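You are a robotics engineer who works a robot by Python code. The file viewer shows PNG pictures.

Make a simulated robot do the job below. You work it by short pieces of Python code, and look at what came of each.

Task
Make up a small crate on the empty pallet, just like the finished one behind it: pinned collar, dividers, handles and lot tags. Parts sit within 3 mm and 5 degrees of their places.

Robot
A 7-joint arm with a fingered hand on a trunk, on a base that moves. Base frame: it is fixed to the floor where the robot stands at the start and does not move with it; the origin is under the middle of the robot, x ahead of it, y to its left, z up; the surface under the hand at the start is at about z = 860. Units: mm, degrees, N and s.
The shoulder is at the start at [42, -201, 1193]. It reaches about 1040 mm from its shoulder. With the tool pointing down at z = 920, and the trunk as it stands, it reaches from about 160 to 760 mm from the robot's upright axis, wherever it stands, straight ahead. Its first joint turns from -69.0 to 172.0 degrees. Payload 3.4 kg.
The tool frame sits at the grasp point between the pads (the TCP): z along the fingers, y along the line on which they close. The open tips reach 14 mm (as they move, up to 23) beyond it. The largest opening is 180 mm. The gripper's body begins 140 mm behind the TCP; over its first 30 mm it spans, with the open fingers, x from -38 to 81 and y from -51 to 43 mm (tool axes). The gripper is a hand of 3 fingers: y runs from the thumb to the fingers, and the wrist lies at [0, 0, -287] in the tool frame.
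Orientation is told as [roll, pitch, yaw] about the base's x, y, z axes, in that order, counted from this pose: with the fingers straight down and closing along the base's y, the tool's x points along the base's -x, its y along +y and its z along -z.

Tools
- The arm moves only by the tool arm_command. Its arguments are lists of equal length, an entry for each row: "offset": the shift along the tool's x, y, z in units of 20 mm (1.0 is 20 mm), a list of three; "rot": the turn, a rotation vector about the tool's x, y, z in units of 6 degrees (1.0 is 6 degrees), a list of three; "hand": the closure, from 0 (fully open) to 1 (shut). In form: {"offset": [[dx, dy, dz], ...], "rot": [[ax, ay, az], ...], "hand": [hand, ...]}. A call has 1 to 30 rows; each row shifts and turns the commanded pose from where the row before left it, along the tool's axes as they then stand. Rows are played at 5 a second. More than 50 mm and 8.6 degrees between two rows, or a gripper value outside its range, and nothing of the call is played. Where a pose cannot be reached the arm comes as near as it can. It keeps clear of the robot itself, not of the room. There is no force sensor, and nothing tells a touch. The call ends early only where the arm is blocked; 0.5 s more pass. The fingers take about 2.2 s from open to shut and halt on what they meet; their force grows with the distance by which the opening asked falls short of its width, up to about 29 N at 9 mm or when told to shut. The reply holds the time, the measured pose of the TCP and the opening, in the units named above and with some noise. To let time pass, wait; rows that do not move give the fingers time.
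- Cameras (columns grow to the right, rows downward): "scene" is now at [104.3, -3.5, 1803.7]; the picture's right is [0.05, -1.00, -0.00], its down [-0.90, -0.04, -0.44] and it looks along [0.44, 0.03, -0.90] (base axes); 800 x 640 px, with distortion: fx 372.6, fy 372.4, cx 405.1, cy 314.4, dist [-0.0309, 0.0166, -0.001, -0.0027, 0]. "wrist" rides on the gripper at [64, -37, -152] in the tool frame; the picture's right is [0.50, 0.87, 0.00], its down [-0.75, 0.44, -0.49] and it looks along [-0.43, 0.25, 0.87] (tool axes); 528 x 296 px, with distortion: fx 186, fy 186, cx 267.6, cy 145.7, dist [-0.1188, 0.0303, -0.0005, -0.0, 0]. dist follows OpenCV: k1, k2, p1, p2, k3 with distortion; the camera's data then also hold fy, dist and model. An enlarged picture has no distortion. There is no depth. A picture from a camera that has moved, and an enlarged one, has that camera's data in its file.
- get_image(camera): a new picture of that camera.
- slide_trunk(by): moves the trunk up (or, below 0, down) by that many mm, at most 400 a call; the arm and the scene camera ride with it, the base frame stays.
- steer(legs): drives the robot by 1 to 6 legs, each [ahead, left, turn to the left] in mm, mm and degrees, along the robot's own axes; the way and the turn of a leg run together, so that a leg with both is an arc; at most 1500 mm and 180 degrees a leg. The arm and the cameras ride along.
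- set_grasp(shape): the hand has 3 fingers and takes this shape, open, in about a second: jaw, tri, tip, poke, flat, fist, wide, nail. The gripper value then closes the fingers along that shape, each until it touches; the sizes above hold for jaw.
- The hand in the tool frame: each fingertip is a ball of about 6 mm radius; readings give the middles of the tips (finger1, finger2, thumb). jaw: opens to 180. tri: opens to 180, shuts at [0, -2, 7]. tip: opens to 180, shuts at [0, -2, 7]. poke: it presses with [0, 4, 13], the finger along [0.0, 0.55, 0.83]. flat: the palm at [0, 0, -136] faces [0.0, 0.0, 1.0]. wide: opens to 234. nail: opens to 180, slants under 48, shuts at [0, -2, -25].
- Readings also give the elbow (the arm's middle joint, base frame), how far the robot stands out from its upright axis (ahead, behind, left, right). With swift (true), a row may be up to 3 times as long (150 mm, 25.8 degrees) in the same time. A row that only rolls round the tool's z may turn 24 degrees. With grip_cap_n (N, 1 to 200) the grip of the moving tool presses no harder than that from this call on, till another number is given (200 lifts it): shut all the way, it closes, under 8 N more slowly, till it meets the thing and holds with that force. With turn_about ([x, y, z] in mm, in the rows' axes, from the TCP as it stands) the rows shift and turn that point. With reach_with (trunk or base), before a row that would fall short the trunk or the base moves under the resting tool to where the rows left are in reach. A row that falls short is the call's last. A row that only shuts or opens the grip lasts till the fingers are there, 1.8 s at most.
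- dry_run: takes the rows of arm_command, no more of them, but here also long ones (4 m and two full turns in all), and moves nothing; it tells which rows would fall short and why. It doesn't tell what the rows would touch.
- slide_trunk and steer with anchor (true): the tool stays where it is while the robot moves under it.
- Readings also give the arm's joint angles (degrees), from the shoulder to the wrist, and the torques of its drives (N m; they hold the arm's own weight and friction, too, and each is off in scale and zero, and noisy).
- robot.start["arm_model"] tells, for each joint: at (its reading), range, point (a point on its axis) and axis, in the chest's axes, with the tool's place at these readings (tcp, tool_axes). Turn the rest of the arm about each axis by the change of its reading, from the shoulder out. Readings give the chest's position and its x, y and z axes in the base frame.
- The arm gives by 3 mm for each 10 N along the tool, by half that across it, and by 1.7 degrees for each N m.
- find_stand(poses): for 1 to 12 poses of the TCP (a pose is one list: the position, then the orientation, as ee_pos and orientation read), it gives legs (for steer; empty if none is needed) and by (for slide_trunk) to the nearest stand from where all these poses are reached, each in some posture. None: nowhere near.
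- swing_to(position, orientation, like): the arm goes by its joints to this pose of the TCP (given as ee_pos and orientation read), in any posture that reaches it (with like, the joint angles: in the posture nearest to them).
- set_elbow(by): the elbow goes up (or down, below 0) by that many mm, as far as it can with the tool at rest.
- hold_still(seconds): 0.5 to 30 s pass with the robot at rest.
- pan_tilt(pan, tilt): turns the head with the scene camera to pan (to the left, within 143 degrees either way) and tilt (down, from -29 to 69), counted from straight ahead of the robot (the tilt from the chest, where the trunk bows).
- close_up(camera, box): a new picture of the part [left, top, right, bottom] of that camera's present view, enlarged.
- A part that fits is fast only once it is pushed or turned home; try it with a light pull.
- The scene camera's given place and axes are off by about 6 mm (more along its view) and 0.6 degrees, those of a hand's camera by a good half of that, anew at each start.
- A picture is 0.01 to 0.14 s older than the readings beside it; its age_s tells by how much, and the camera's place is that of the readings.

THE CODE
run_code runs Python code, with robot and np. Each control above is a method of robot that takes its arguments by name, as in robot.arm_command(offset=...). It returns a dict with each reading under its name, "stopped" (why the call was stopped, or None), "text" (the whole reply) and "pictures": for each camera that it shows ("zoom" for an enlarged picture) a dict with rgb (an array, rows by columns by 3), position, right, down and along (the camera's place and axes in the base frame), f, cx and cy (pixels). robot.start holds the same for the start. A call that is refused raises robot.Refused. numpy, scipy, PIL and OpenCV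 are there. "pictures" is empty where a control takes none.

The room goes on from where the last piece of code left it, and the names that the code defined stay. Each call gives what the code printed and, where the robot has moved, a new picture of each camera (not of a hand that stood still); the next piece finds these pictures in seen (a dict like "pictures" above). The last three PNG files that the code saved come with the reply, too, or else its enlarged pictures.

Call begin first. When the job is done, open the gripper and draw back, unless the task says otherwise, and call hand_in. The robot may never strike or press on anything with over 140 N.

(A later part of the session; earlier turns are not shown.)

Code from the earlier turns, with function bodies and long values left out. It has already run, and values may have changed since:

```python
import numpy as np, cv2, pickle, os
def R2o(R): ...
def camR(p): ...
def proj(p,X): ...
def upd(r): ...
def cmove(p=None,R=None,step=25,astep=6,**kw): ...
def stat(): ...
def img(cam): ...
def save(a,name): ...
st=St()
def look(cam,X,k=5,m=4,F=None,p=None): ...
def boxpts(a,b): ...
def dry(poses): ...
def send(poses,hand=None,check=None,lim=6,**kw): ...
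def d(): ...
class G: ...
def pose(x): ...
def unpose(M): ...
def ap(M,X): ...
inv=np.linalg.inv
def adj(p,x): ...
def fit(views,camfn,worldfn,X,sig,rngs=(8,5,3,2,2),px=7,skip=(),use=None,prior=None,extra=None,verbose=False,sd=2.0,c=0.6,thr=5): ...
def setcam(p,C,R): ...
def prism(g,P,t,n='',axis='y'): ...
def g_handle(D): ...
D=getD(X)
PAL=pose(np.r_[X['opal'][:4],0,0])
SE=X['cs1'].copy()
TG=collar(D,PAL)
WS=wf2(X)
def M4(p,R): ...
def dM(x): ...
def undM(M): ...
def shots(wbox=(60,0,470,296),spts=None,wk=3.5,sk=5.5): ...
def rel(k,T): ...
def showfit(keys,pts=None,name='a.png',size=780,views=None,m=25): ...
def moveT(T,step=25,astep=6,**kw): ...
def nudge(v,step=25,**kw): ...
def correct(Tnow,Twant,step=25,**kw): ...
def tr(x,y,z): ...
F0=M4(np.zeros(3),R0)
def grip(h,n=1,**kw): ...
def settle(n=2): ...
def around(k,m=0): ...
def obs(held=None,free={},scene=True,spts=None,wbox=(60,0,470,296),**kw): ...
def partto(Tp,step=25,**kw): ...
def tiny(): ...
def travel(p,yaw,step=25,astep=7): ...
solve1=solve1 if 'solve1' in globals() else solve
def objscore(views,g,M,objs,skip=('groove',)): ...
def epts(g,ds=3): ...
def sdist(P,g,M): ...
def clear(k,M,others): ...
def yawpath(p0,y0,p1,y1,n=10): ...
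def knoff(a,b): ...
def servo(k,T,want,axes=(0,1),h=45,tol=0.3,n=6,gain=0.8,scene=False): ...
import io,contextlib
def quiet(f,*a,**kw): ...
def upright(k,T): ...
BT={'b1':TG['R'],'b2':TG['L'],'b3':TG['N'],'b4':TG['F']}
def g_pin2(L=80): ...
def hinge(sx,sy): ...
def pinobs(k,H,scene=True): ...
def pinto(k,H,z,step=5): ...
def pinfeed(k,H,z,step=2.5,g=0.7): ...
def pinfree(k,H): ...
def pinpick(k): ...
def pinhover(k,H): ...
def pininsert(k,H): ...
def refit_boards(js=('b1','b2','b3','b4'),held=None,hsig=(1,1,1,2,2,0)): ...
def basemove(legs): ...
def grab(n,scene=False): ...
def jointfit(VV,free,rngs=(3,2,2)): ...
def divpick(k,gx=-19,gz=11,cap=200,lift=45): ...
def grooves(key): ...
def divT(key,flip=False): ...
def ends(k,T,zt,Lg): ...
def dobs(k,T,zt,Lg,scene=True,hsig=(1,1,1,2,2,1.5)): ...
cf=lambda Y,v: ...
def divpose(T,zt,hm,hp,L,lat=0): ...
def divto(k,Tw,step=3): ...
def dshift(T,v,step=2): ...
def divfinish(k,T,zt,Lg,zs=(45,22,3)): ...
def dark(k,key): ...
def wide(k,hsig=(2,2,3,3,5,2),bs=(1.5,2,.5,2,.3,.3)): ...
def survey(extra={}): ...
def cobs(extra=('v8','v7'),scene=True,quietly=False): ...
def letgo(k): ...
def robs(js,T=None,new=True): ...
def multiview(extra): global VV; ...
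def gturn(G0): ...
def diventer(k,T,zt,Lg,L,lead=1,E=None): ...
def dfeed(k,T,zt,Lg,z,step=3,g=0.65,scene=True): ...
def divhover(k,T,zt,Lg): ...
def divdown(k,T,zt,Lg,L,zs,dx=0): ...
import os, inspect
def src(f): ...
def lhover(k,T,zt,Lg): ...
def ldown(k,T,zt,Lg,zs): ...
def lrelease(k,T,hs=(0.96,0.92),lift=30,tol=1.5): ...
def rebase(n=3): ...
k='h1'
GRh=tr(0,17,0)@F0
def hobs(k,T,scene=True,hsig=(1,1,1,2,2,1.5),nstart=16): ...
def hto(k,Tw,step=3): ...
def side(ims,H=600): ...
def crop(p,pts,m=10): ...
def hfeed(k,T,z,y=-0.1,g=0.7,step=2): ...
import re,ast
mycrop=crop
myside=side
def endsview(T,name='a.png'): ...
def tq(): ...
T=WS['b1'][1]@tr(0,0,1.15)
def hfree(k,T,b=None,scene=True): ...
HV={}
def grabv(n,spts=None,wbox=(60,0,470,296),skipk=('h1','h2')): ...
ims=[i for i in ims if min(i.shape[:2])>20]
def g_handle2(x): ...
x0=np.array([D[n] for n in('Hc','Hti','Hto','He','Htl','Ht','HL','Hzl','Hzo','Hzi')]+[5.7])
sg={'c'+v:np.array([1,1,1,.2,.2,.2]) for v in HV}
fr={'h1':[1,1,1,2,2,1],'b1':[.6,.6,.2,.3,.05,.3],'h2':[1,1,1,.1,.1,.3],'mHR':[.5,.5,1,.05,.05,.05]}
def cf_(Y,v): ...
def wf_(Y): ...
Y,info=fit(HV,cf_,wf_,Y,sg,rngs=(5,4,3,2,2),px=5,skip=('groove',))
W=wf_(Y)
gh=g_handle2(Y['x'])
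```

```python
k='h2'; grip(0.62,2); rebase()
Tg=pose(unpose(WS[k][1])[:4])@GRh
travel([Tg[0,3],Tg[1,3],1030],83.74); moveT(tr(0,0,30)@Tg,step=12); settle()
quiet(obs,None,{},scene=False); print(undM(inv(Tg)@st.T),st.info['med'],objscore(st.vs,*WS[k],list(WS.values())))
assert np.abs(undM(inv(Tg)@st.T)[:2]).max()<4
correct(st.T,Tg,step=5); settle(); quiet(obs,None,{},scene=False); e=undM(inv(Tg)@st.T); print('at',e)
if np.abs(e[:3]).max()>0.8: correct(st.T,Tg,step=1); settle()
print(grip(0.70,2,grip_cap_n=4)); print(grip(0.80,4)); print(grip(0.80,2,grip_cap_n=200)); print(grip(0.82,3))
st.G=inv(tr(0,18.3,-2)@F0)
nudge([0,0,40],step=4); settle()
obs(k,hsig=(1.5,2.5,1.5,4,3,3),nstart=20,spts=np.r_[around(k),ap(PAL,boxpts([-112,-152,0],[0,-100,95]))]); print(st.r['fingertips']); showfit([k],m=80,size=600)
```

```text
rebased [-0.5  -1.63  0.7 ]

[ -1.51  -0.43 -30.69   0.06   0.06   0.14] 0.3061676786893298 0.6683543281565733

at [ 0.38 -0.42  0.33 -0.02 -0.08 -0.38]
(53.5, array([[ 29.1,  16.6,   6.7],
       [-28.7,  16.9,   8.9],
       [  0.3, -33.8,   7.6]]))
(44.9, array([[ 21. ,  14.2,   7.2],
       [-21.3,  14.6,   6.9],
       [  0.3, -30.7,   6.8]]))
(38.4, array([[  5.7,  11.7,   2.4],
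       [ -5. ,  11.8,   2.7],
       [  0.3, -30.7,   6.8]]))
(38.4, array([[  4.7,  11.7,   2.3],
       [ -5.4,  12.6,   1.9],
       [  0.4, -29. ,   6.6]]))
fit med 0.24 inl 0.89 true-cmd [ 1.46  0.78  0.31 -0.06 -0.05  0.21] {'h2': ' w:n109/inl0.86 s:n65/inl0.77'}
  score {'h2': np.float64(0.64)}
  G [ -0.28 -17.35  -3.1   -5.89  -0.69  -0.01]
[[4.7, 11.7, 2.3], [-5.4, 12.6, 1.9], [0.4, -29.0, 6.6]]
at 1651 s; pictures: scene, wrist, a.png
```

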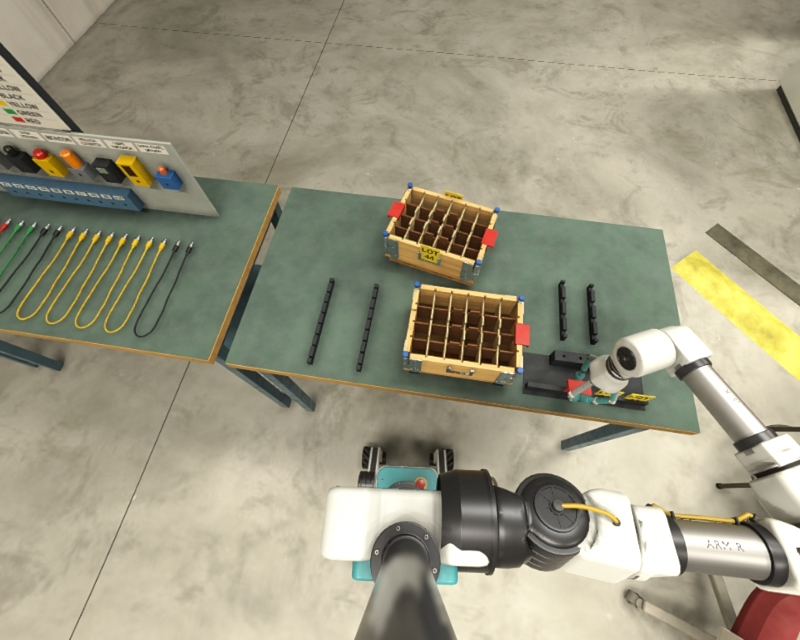

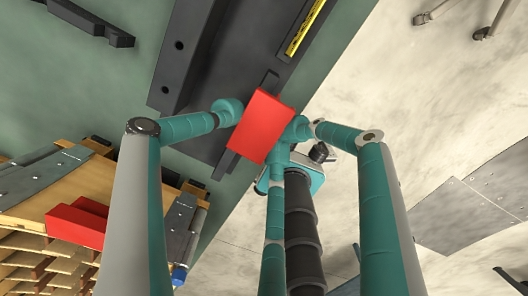

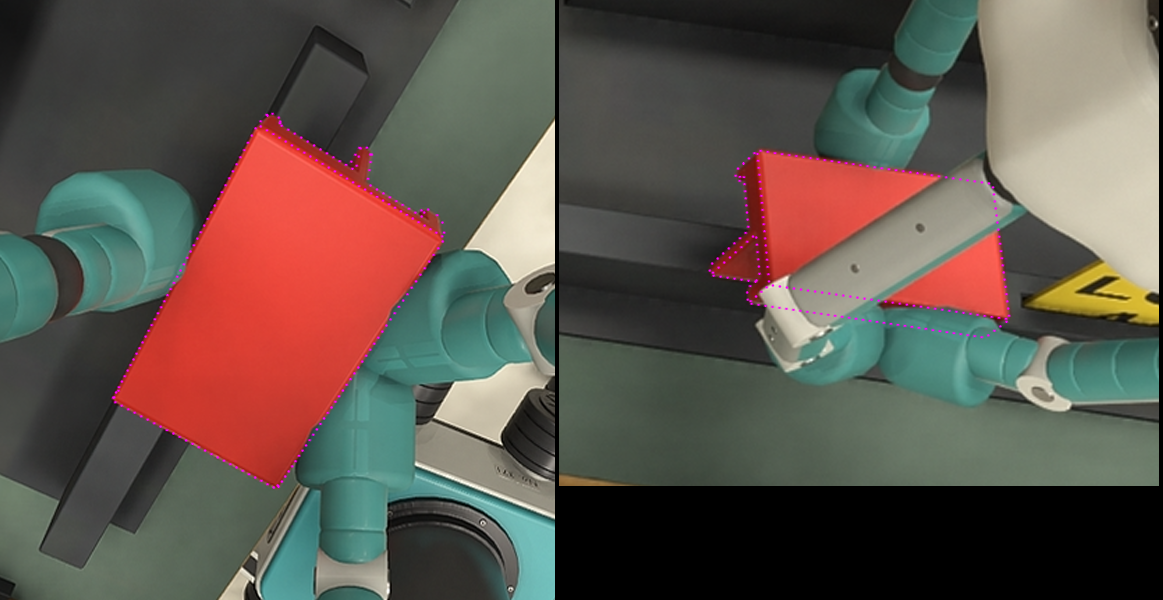

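```python
T=WS['b2'][1]@tr(0,0,1.0); print(unpose(T))
nudge([0,0,1085-st.cp[2]],step=12); travel([480,-50,1085],83.74,step=18); travel([510,165,1085],30,step=15,astep=4); stat(); print(st.r["joints allow a turn about the tool's z of"])
Tt=T@tr(0,2,48)@inv(st.G); print(R2o(Tt[:3,:3]),Tt[:3,3]); 
Tb=T@inv(st.G)
print(dry([(Tt[:3,3],Tt[:3,:3]),(Tb[:3,3],Tb[:3,:3])]))
tiny()
```

```text
[509.94 147.01 996.48  -6.44   0.24   0.01]
pos [ 511.9  166.4 1084. ] ori [-0.3, -0.2, 30.1] meas-cmd [ 1.9  1.4 -1. ] w 38.4 J [92.7, 22.4, -78.9, 92.7, -88.4, 101.6, 130.5] T [29.08, -0.36, 14.13, -0.81, 0.94, 0.01, 0.0]
[40.0, -300.0]
[-5.65  0.7  -6.48] [ 511.73  165.69 1039.7 ]
None
at 1663 s; pictures: scene, wrist, a.png
```

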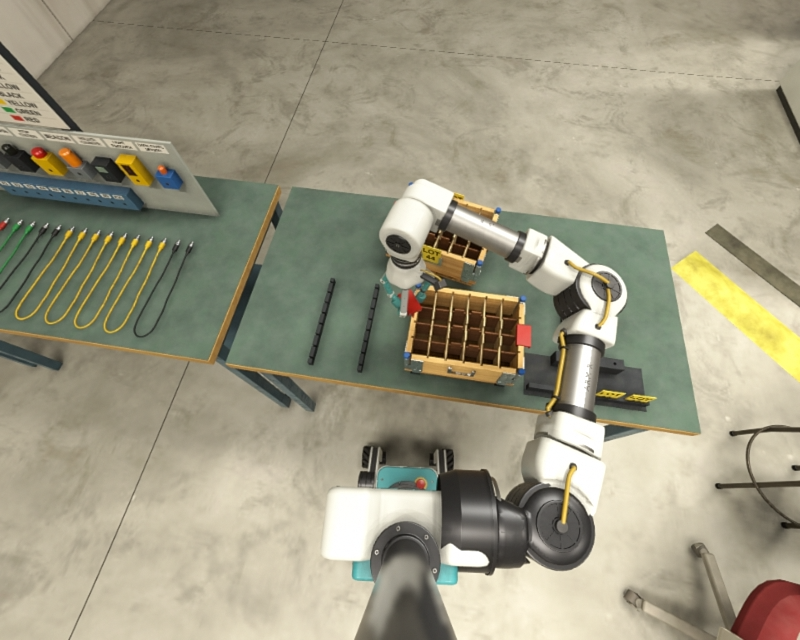

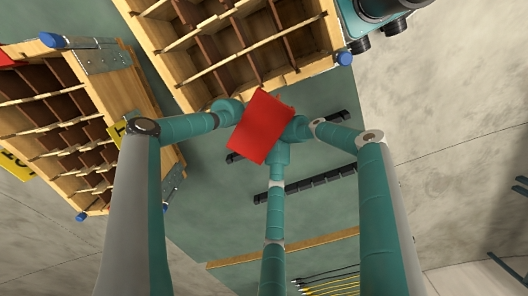

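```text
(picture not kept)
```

```python
tiny()
basemove([[0,130,0]]); upd(robot.hold_still(seconds=7)); st.cp=st.p.copy(); st.cR=st.R.copy(); stat(); print(st.r['robot x, y, heading'])
travel([510,165,1085],30,step=15); stat()
travel([510,165,1085],-6.4,astep=4); stat(); print(st.r["joints allow a turn about the tool's z of"])
partto(T@tr(0,2,48),step=8,astep=2); settle(); rebase()
r=hobs(k,T,hsig=(1.5,1.5,1.5,3,3,2)); stat(); showfit([k,'b2'],size=700)
```

```text
[28.9, 148.4, 0.2] -> [30.5, 275.2, 0.2] [510.6, 280.8, 1085.7] [0.2, -0.5, 30.0] None
pos [ 510.7  290.2 1086.3] ori [-0.1, -0.1, 30.1] meas-cmd [0. 0. 0.] w 38.4 J [92.8, 22.0, -79.0, 92.6, -88.3, 101.8, 130.6] T [29.71, 0.36, 13.83, -0.38, 0.79, 0.02, 0.02]
[32.7, 274.9, -0.3]
t: 1673.9
ee_pos: [510.4, 277.6, 1085.0]
orientation: [0.2, -0.4, 30.0]
grip_width: 38.4
shape: jaw
fingertips: [[5.9, 12.8, 1.8], [-4.0, 12.1, 2.2], [0.4, -29.0, 6.6]]
joint angles: [92.7, 23.1, -78.8, 93.2, -88.2, 101.7, 130.3]
joint torques: [30.09, -1.32, 13.78, -0.55, 0.83, -0.06, -0.04]
elbow: [421.1, -52.1, 1302.8]
joints allow a turn about the tool's z of: [40.0, -300.0]
trunk travel left (down, up): [-391.0, 151.0]
robot x, y, heading: [31.2, 273.4, 0.0]
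stands out: [591.0, 277.0, 269.0, 408.0]
chest position: [39.9, 260.6, 1285.5]
chest axes: [[0.9998, -0.0008, -0.0212], [0.001, 1.0, 0.009], [0.0212, -0.0091, 0.9997]]
head pan, tilt: [2.9, 64.0]
Traceback (most recent call last):
  File "code156", line 3, in <module>
    travel([510,165,1085],30,step=15); stat()
    ~~~~~~^^^^^^^^^^^^^^^^^^^^^^^^^^^
  File "code34", line 9, in travel
    if np.degrees(np.arccos(np.clip(-st.cR[2,2],-1,1)))>0.05: cmove(None,Ryaw(y0-hb),astep=3)
                                                              ~~~~~^^^^^^^^^^^^^^^^^^^^^^^^^^
RuntimeError: deviation [ -0.3 -12.6  -1.3]
at 1674 s; pictures: scene, wrist, a.png
```

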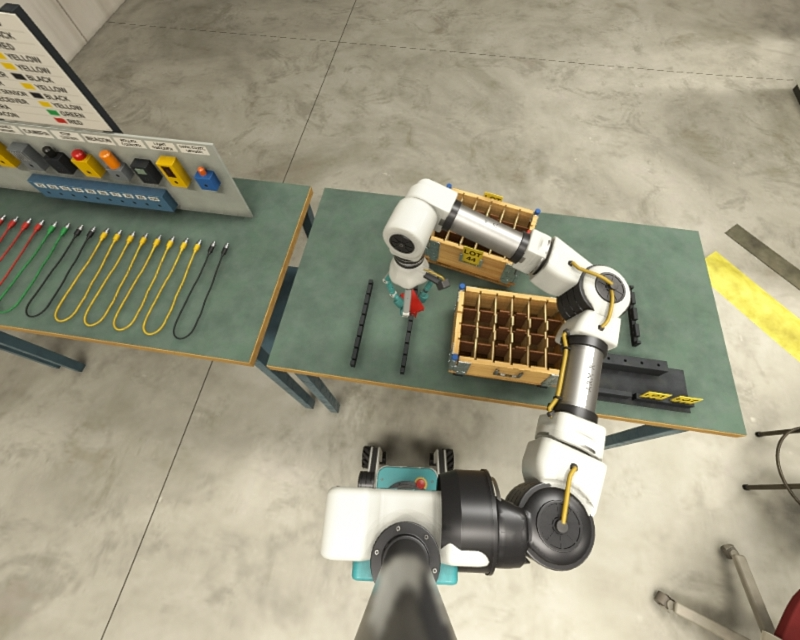

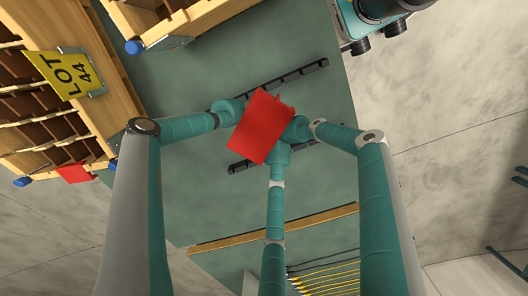

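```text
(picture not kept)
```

```python
def calm(maxn=40):
    H=[]
    for i in range(maxn):
        upd(robot.hold_still(seconds=0.5)); H.append(np.r_[st.p,st.r['chest position'][1]])
        if i>=7 and np.ptp(np.array(H)[-8:],axis=0).max()<1.8: break
    H=np.array(H); print('calm after',i+1,H[:,1].round(1).tolist()); st.cp=H[-6:,:3].mean(0); st.cR=st.R.copy()
calm(); stat()
```

```text
calm after 13 [292.1, 285.5, 285.3, 290.5, 284.6, 288.5, 288.0, 287.8, 287.9, 288.0, 288.0, 288.1, 288.0]
pos [ 511.1  288.  1084.8] ori [-0.1, -0.1, 30.1] meas-cmd [ 0.    0.03 -0.02] w 38.4 J [92.7, 22.9, -78.8, 93.2, -88.2, 101.7, 130.3] T [29.31, 0.61, 14.28, -0.68, 0.85, -0.05, -0.02]
at 1681 s; pictures: scene, wrist
```

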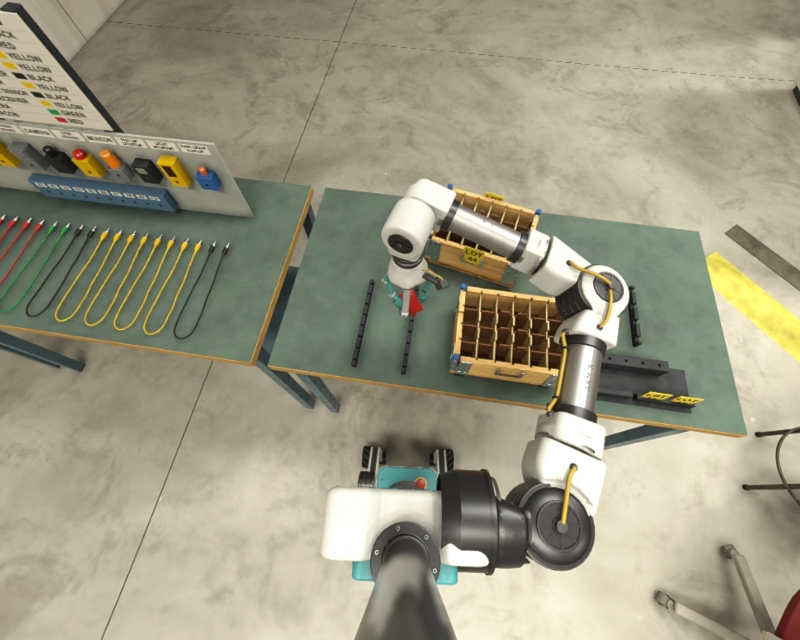

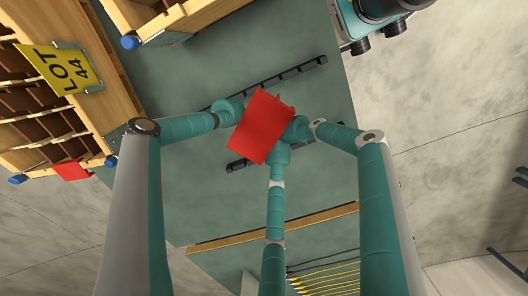

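```python
tiny()
travel([510,165,1085],30,step=15); stat()
travel([510,165,1085],-6.4,astep=4); stat(); print(st.r["joints allow a turn about the tool's z of"])
partto(T@tr(0,2,50),step=8,astep=2); settle(); rebase()
r=hobs(k,T,hsig=(1.5,1.5,1.5,3,3,2)); stat(); print(st.Y['cw'],st.Y['cs']); showfit([k,'b2'],size=700)
```

```text
pos [ 511.   164.9 1084.7] ori [-0.1, -0.2, 30.2] meas-cmd [ 1.  -0.1 -0.3] w 38.4 J [94.6, 40.3, -79.6, 101.1, -85.4, 101.8, 121.3] T [27.02, -0.1, 13.84, -1.39, 0.82, -0.02, -0.05]
pos [ 508.7  163.9 1083.4] ori [0.1, 0.0, -6.2] meas-cmd [-1.3 -1.1 -1.6] w 38.4 J [94.8, 40.5, -80.0, 101.2, -85.0, 101.6, 157.8] T [26.67, -0.69, 13.48, -0.8, 0.96, -0.05, 0.0]
[10.0, -330.0]
rebased [ 0.67 -1.48 -0.6 ]
  rel [ 0.62 -0.12 49.97  0.29 -0.2   0.26] | G [ -0.5 -17.2  -2.9  -6.   -0.7  -0.3] sc 0.81 m0.21
pos [ 512.4  164.2 1041.1] ori [-5.5, 0.3, -6.6] meas-cmd [0. 0. 0.] w 38.5 J [92.9, 37.1, -83.7, 99.8, -89.3, 102.3, 159.0] T [27.96, -0.39, 13.98, -0.78, 0.87, 0.0, -0.07]
[-0.65  0.35 -0.38  0.11  0.19 -0.03] [-0.19 -0.84  0.88 -0.03  0.02 -0.  ]
at 1692 s; pictures: scene, wrist, a.png
```

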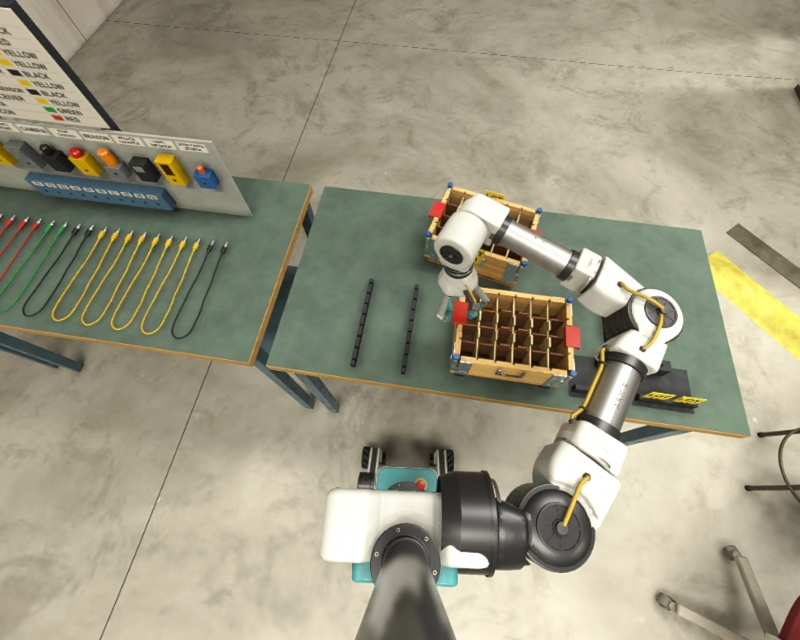

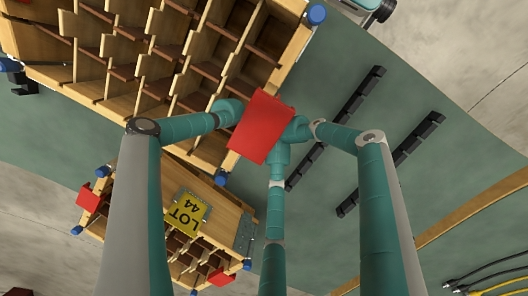

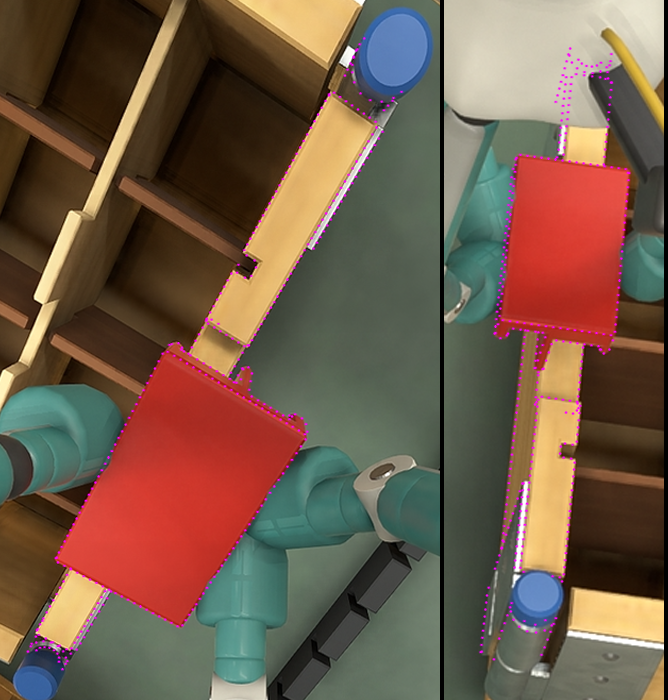

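```python
try:
    hto(k,T@tr(0,2.5,40)); r=hobs(k,T); assert r[1]>0.8 and st.sc[k]>0.5
    hto(k,T@tr(0,1.2,19)); r=hobs(k,T)
    r=hfeed(k,T,14.5); 
    for i in range(3):
        if abs(r[0])<0.6 and abs(r[1])<0.6: break
        r=hfeed(k,T,14.5)
    assert abs(r[0])<0.9 and abs(r[1])<0.9
    r=hfeed(k,T,6.5); assert abs(r[1])<0.9
    r=hfeed(k,T,2.0)
finally: showfit([k,'b2'],size=700,pts=ap(T,boxpts([-50,-30,-40],[50,40,5])))
```

```text
rel [-0.01  3.36 39.46 -0.35  0.37  0.22] | G [ -0.6 -17.3  -2.9  -5.9  -0.6  -0.2] sc 0.81 m0.22
  rel [-0.61  0.7  20.28  0.03 -0.   -0.17] | G [ -0.5 -17.3  -2.9  -6.1  -0.7  -0.2] sc 0.79 m0.23
  rel [-0.05 -0.11 13.68 -0.09  0.05 -0.17] | G [ -0.5 -17.3  -3.   -5.9  -0.6  -0.2] sc 0.77 m0.23
  rel [-0.75 -0.6   6.73  0.02 -0.08 -0.18] | G [ -0.5 -17.3  -2.9  -6.   -0.7  -0.2] sc 0.78 m0.24
  rel [-0.69  0.01  2.76 -0.05 -0.31 -0.24] | G [ -0.4 -17.3  -2.9  -6.   -1.   -0.1] sc 0.74 m0.24
at 1702 s; pictures: scene, wrist, a.png
```

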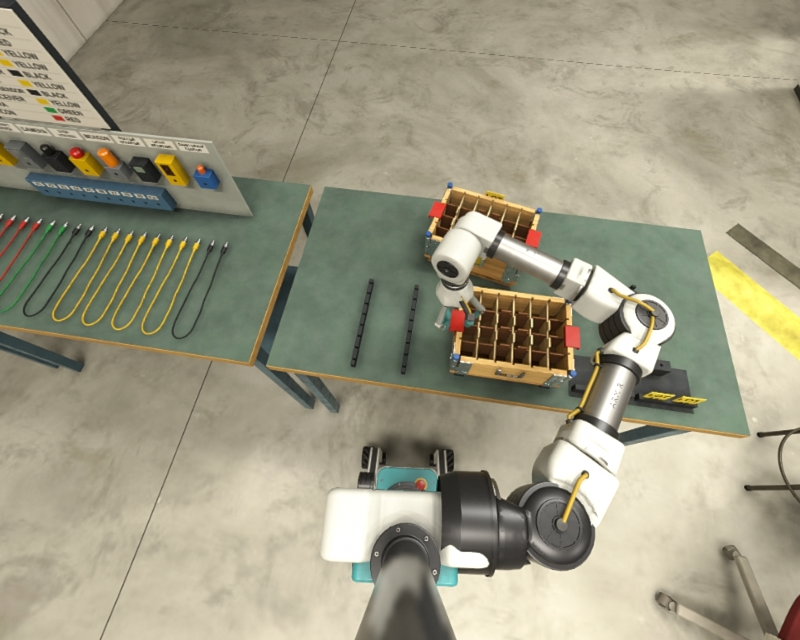

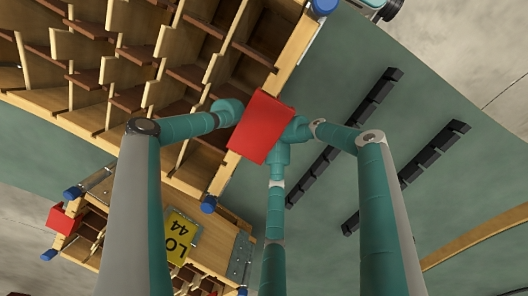

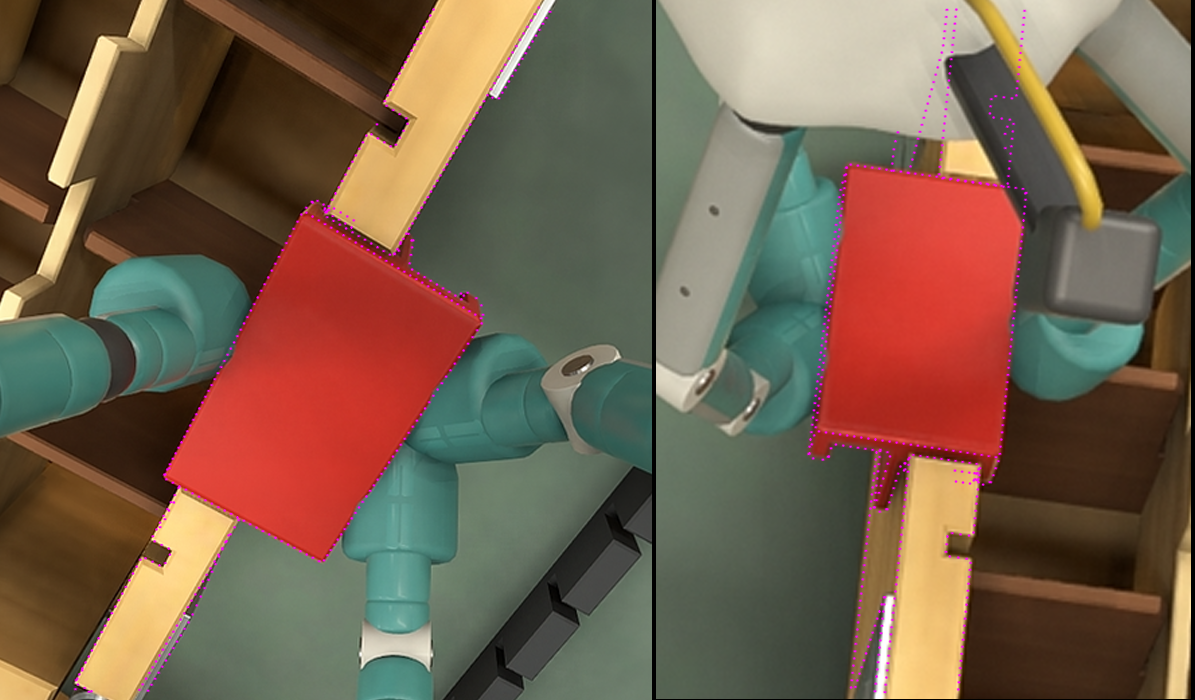

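```python
dshift(T,[0.5,-0.2,-3.2],step=1); r=hobs(k,T); print(tq(),d()[:3])
dshift(T,[0,0,-4.5],step=1); r=hobs(k,T); print(tq(),d()[:3]); assert r[2]<1.2
dshift(T,[0,-0.5,3.8],step=1); r=hobs(k,T); print(tq(),d()[:3])
print(grip(0.82,3,grip_cap_n=2))
send([(st.cp+T[:3,:3]@np.array([0,-1.0,0]),st.cR)]*3,hand=0.62); print(st.r['fingertips']); settle()
hfree(k,T,'b2'); assert np.abs(rel(k,T)[:3]).max()<2.2
nudge([0,0,35],step=5); settle(); hfree(k,T,'b2')
showfit([k,'b2'],size=700,pts=ap(T,boxpts([-50,-30,-40],[50,40,5])))
```

```text
rel [ 0.   -0.13 -0.52 -0.21 -0.21 -0.26] | G [ -0.4 -17.3  -3.   -5.9  -0.9  -0.1] sc 0.76 m0.24
[27.3   0.17 13.3  -0.09] [-2.14 -0.99  0.7 ]
t: 1706.5
ee_pos: [511.4, 163.8, 991.1]
orientation: [-5.6, 0.6, -6.9]
grip_width: 38.8
shape: jaw
fingertips: [[5.9, 12.8, 1.8], [-4.0, 12.1, 2.2], [-0.2, -30.5, 6.2]]
joint angles: [88.9, 37.3, -86.5, 100.0, -93.0, 98.0, 159.3]
joint torques: [23.66, 0.05, 9.08, -0.52, 0.42, -0.34, -0.03]
elbow: [378.9, -135.3, 1266.7]
joints allow a turn about the tool's z of: [10.0, -330.0]
trunk travel left (down, up): [-381.0, 161.0]
robot x, y, heading: [30.4, 272.8, 0.1]
stands out: [595.0, 277.0, 269.0, 485.0]
chest position: [39.0, 269.2, 1276.3]
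chest axes: [[0.9997, -0.0007, -0.0231], [0.0007, 1.0, 0.0034], [0.0231, -0.0035, 0.9997]]
head pan, tilt: [2.9, 64.0]
Traceback (most recent call last):
  File "code160", line 2, in <module>
    dshift(T,[0,0,-4.5],step=1); r=hobs(k,T); print(tq(),d()[:3]); assert r[2]<1.2
    ~~~~~~^^^^^^^^^^^^^^^^^^^^^
  File "code89", line 7, in dshift
    def dshift(T,v,step=2): nudge(T[:3,:3]@np.array(v,float),step=step); settle()
                            ~~~~~^^^^^^^^^^^^^^^^^^^^^^^^^^^^^^^^^^^^^^
RuntimeError: deviation [-1.94 -0.61  5.8 ]
at 1707 s; pictures: scene, wrist, 7093_zoom.png, 7094_zoom.png, 7096_zoom.png
```

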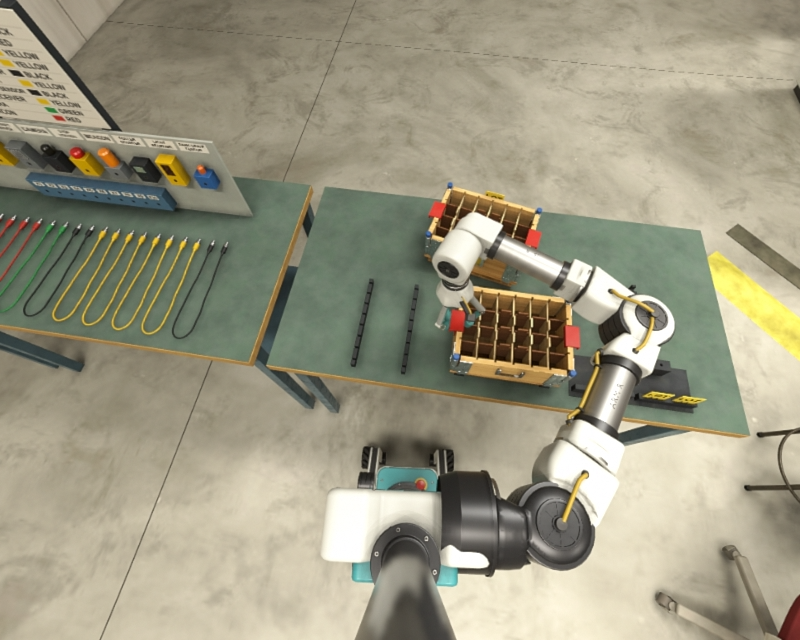

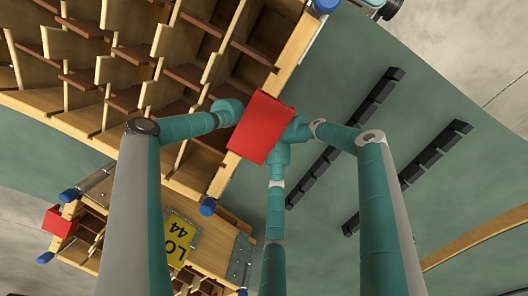

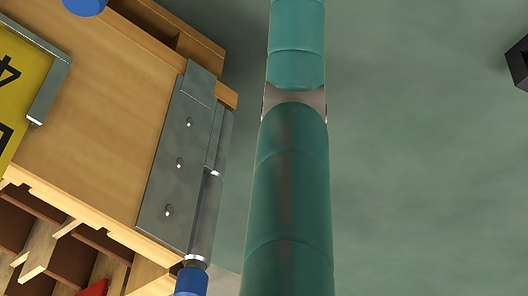

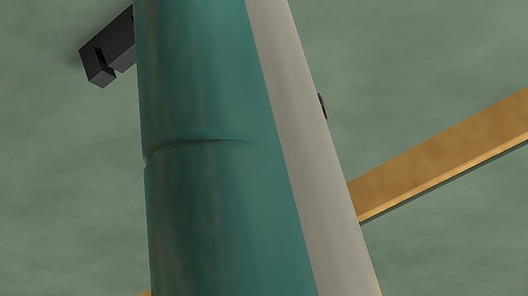

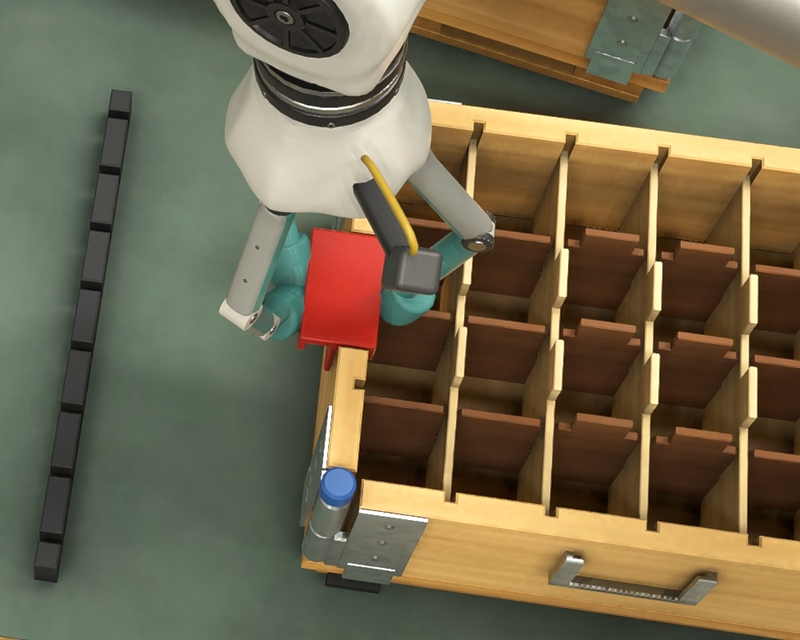

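```python
tiny(); print(d())
cmove(st.cp+T[:3,:3]@np.array([0,-0.4,4.3]),None,1.0,lim=10); settle(); r=hobs(k,T); print(tq(),d()[:3])
assert abs(r[2])<1.2 and d()[2]<3
print(grip(0.82,3,grip_cap_n=2))
send([(st.cp+T[:3,:3]@np.array([0,-1.0,0]),st.cR)]*3,hand=0.62); print(st.r['fingertips']); settle()
hfree(k,T,'b2'); assert np.abs(rel(k,T)[:3]).max()<2.2
nudge([0,0,35],step=5); settle(); hfree(k,T,'b2')
showfit([k,'b2'],size=700,pts=ap(T,boxpts([-50,-30,-40],[50,40,5])))
```

```text
[-1.94 -0.61  5.8  -0.04  0.04 -0.3 ]
  rel [ 0.1  -0.27 -0.52  0.15 -0.25 -0.24] | G [ -0.4 -17.2  -3.2  -5.7  -1.   -0.1] sc 0.77 m0.25
[26.5   0.82 13.82 -0.17] [-1.29 -1.69  0.9 ]
(43.1, array([[ 15.6,  13.5,   4.8],
       [-13.8,  14.7,   4.8],
       [  0.2, -31.9,   7.5]]))
[[33.6, 19.4, 6.9], [-33.1, 19.9, 7.3], [-0.2, -46.9, 6.6]]
  handle/TG [ 0.09 -1.02 -0.43 -0.12 -0.02 -0.39] | /board [-0.45 -0.55  0.75 -0.28 -0.04 -0.22] | board [ 0.54 -0.47 -0.23  0.15  0.01 -0.16] {'h2': 0.78, 'b2': 0.64} m0.22 | tool [-1.12 16.22 -6.33] dz 0.1 [27.71 -0.13 13.91 -0.47]
  handle/TG [ 0.12 -0.99 -0.47 -0.31 -0.07 -0.4 ] | /board [-0.4  -0.52  0.77 -0.44 -0.09 -0.25] | board [ 0.52 -0.47 -0.29  0.13  0.02 -0.15] {'h2': 0.84, 'b2': 0.69} m0.21 | tool [-0.41 16.18 29.06] dz 0.2 [27.73 -0.36 13.6  -0.78]
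at 1714 s; pictures: scene, wrist, a.png
```

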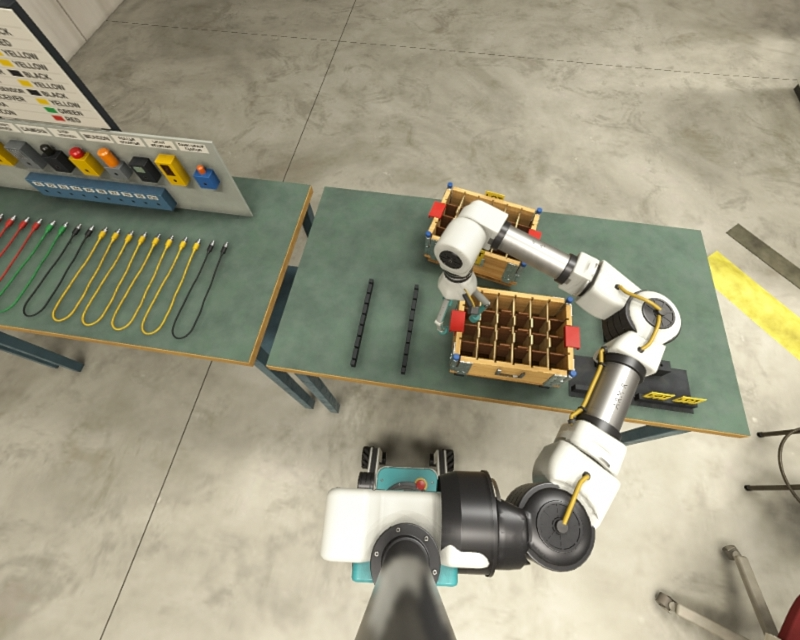

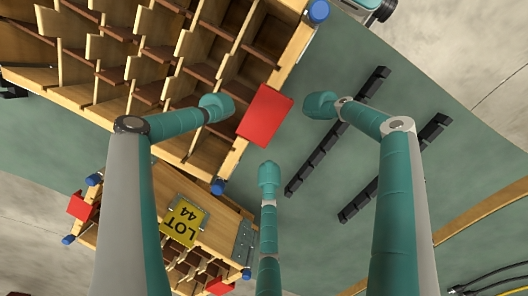

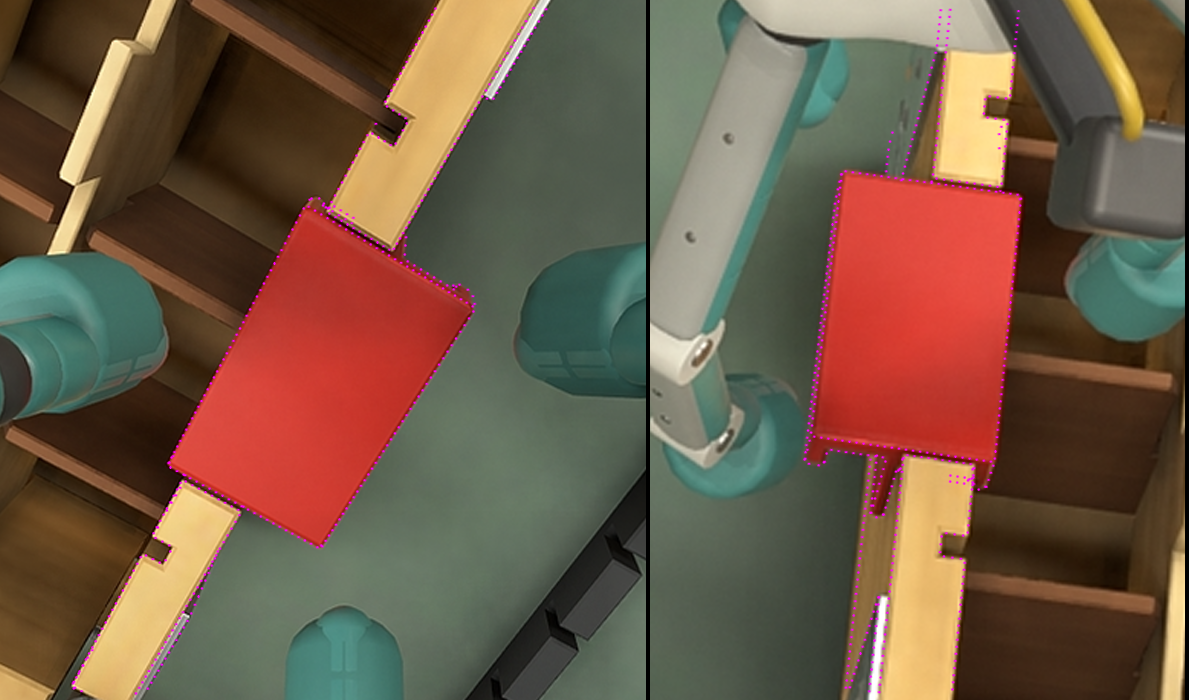

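```python
tiny()
nudge([0,0,1090-st.cp[2]]); travel([500,200,1090],83.74); 
basemove([[0,-320,0]]); calm(60); stat(); print(st.r['robot x, y, heading'],st.r['trunk travel left (down, up)'])
travel([420,0,1080],173.74); travel([380,18,1080],263.74); stat(); grip(0.3,3,grip_cap_n=200); nudge([0,0,-45],step=10); settle(3)
with contextlib.redirect_stdout(io.StringIO()): obs(None,{},scene=True,spts=ap(PAL,boxpts([-120,-150,0],[-50,150,100])))
print(st.info['med'],st.E,st.Y['cw'],st.Y['cs'])
Tb=WS['b3'][1]; hp=ap(Tb,boxpts([-40,0,-55],[40,15,0]))
pw=look('wrist',hp,k=6); ps=look('scene',hp,k=6,p=adj(img('scene'),SE))
save(myside([mycrop(pw,hp),mycrop(adj(ps,SE),hp)],H=600),'a.png')
showfit(['b3'],pts=hp,size=700,name='b.png')
```

```text
[30.4, 272.8, 0.1] -> [31.4, -43.9, 0.1] [499.6, -99.6, 1090.4] [-0.3, 0.6, 84.3] None
calm after 18 [-106.3, -125.0, -101.8, -122.3, -112.2, -110.5, -120.2, -110.3, -117.6, -112.6, -114.7, -114.3, -114.3, -114.4, -114.5, -114.5, -114.4, -114.4]
pos [ 499.9 -114.4 1091.5] ori [-0.1, -0.2, 84.1] meas-cmd [-0.    0.02  0.03] w 68.2 J [98.3, 36.2, -84.9, 101.4, -82.7, 97.9, 72.2] T [26.97, -0.4, 13.8, -1.4, 0.83, -0.11, -0.08]
[32.7, -47.4, 0.4] [-389.0, 154.0]
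pos [ 380.2   17.6 1078.4] ori [0.2, 0.1, -96.2] meas-cmd [ 0.2 -0.4 -1.6] w 68.2 J [94.0, 17.3, -81.7, 110.4, -84.3, 97.7, -79.8] T [26.57, 0.34, 13.86, -1.5, 1.0, -0.06, -0.05]
0.22111085698766847 [-0.16 -1.11 -0.6   0.06 -0.22 -0.01] [ 0.47  0.07  0.37 -0.02 -0.03  0.06] [-0.34 -1.45  0.63 -0.07  0.02 -0.02]
at 1745 s; pictures: scene, wrist, a.png, b.png
```

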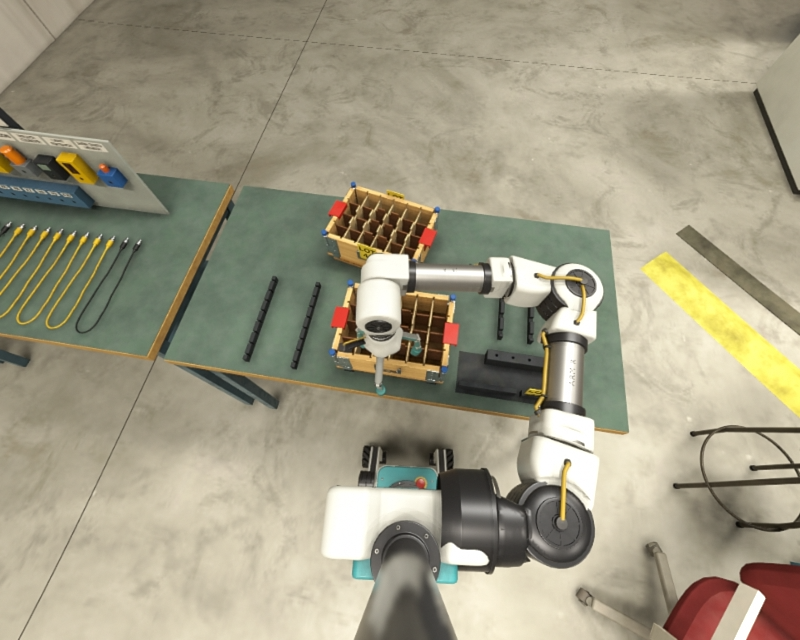

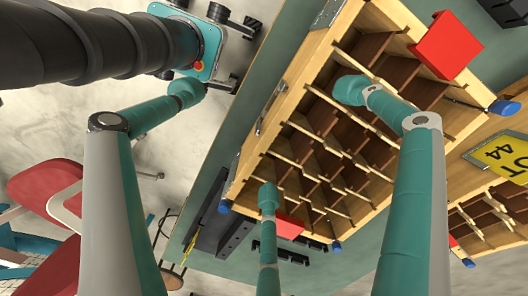

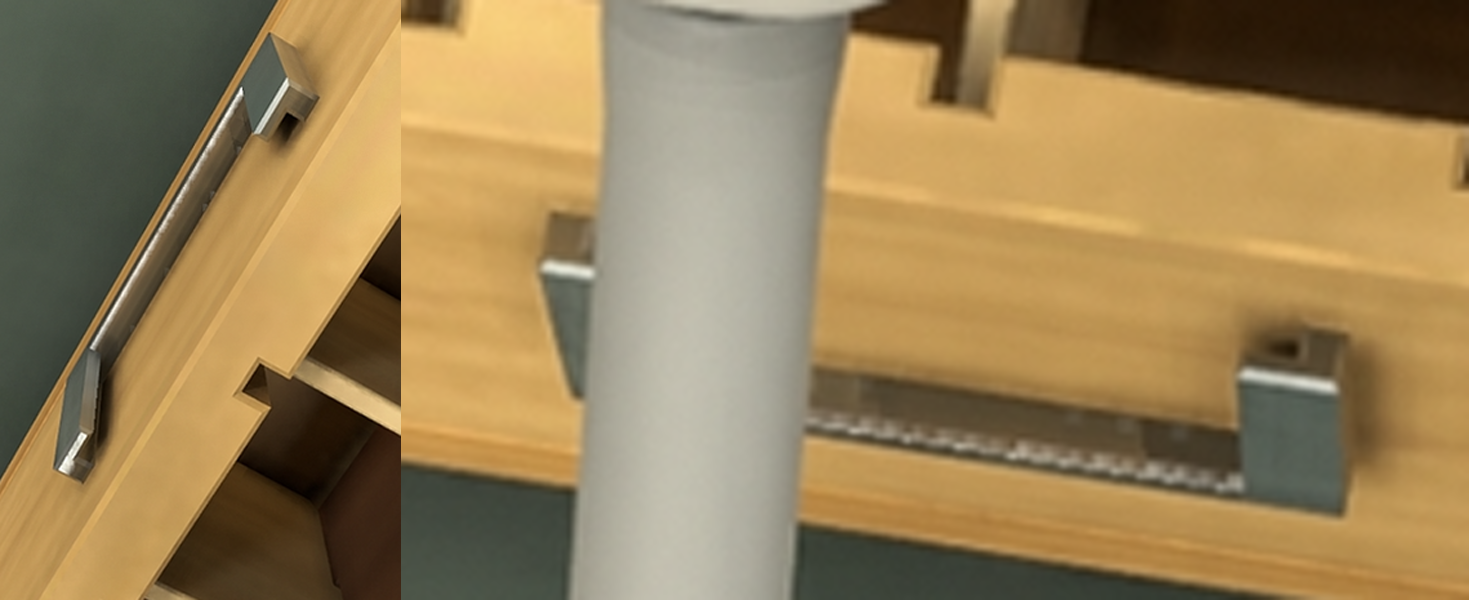

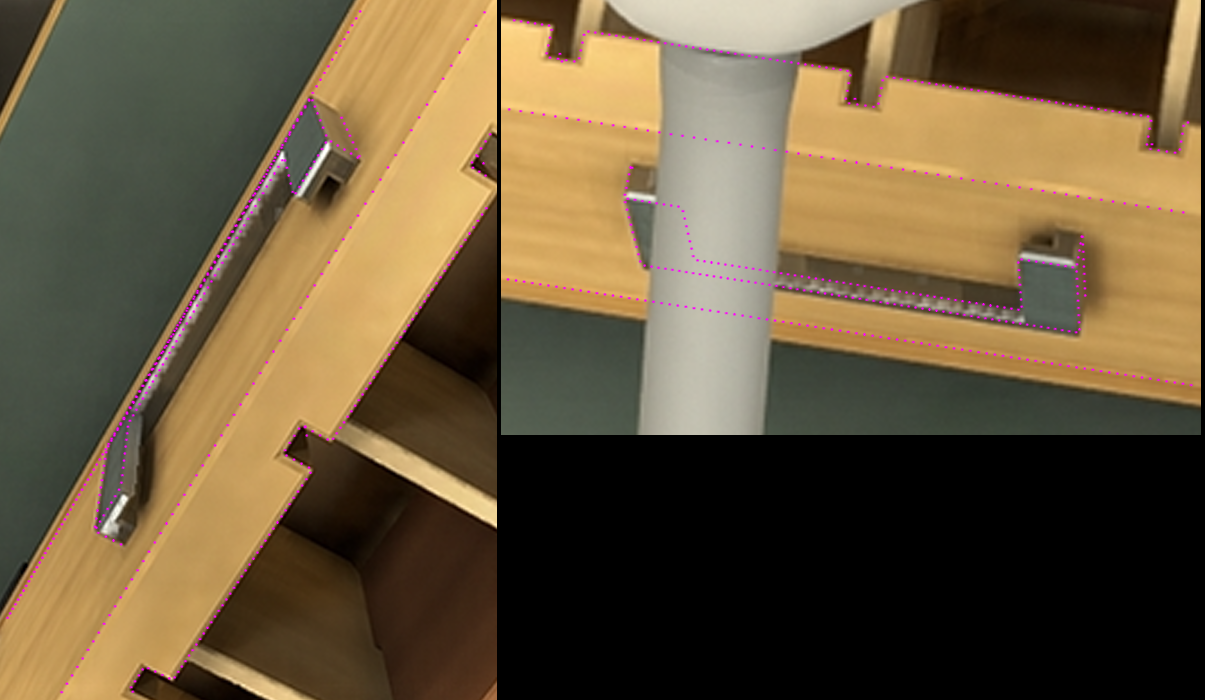

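```python
def rect(p,M,xr,yr,z,s=16):
    xs=np.arange(xr[0],xr[1],1/s); ys=np.arange(yr[0],yr[1],1/s); X,Yy=np.meshgrid(xs,ys)
    uv=proj(p,ap(M,np.c_[X.ravel(),Yy.ravel(),np.full(X.size,z)])).reshape(X.shape+(2,)).astype(np.float32)
    im=cv2.remap(p['rgb'],uv[...,0],uv[...,1],cv2.INTER_CUBIC)
    for x in range(int(np.ceil(xr[0])),int(xr[1])):
        im[:(14 if x%5==0 else 6),int((x-xr[0])*s)]=(255,0,0)
    for y in range(int(np.ceil(yr[0])),int(yr[1])):
        im[int((y-yr[0])*s),:(14 if y%5==0 else 6)]=(255,0,0)
    return im
pw2=setcam(pw,st.vs['w']['position'],camR(st.vs['w'])@(camR(st.raw['w']).T@camR(pw))); ps2=setcam(ps,st.vs['s']['position'],camR(st.vs['s'])@(camR(st.raw['s']).T@camR(ps)))
ims=[rect(pw2,Tb,(20,40),(0,20),-17.8,s=20),rect(st.vs['w'],Tb,(20,40),(0,20),-17.8,s=20),rect(st.vs['s'],Tb,(-40,-20),(0,20),-17.8,s=20)]
save(np.concatenate(ims,1),'a.png')
nudge([0,0,45]); grip(0.87,2); travel([360,-200,1080],263.74); stat(); print(st.r["joints allow a turn about the tool's z of"])
travel([352,-400,1060],263.74); travel([352,-400,985],263.74,step=12);settle(3); stat(); print(st.r["joints allow a turn about the tool's z of"])
with contextlib.redirect_stdout(io.StringIO()): obs(None,{'t1':[1,1,.5,1,.5,.5],'t2':[1,1,.5,1,.5,.5]},scene=True,spts=boxpts([320,-510,860],[480,-100,1000]))
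print(st.sc,st.Y['ot1'],st.Y['ot2'],st.E); showfit(['t1','t2'],name='b.png')
```

```text
pos [ 360.  -200.2 1080.8] ori [0.2, 0.1, -96.2] meas-cmd [ 0.  -0.2  0.8] w 22.3 J [90.0, 54.4, -75.1, 129.7, -81.7, 101.4, -97.4] T [20.32, -0.07, 10.94, -1.61, 0.78, -0.16, -0.01]
[270.0, -70.0]
pos [ 354.  -401.1  986.7] ori [0.2, -0.2, -95.9] meas-cmd [ 2.  -1.1  1.7] w 22.3 J [75.8, 90.9, -75.8, 127.1, -91.1, 89.2, -137.6] T [11.91, 4.48, 12.03, -0.35, 0.89, -0.13, -0.06]
[310.0, -30.0]
{'t1': np.float64(0.79), 't2': np.float64(0.66)} [ 0.05 -0.36  0.08  0.02 -0.01 -0.1 ] [ 0.07 -0.26  0.24  0.25 -0.01  0.07] [ 2.14 -0.53  0.85 -0.2  -0.19  0.4 ]
at 1757 s; pictures: scene, wrist, a.png, b.png
```

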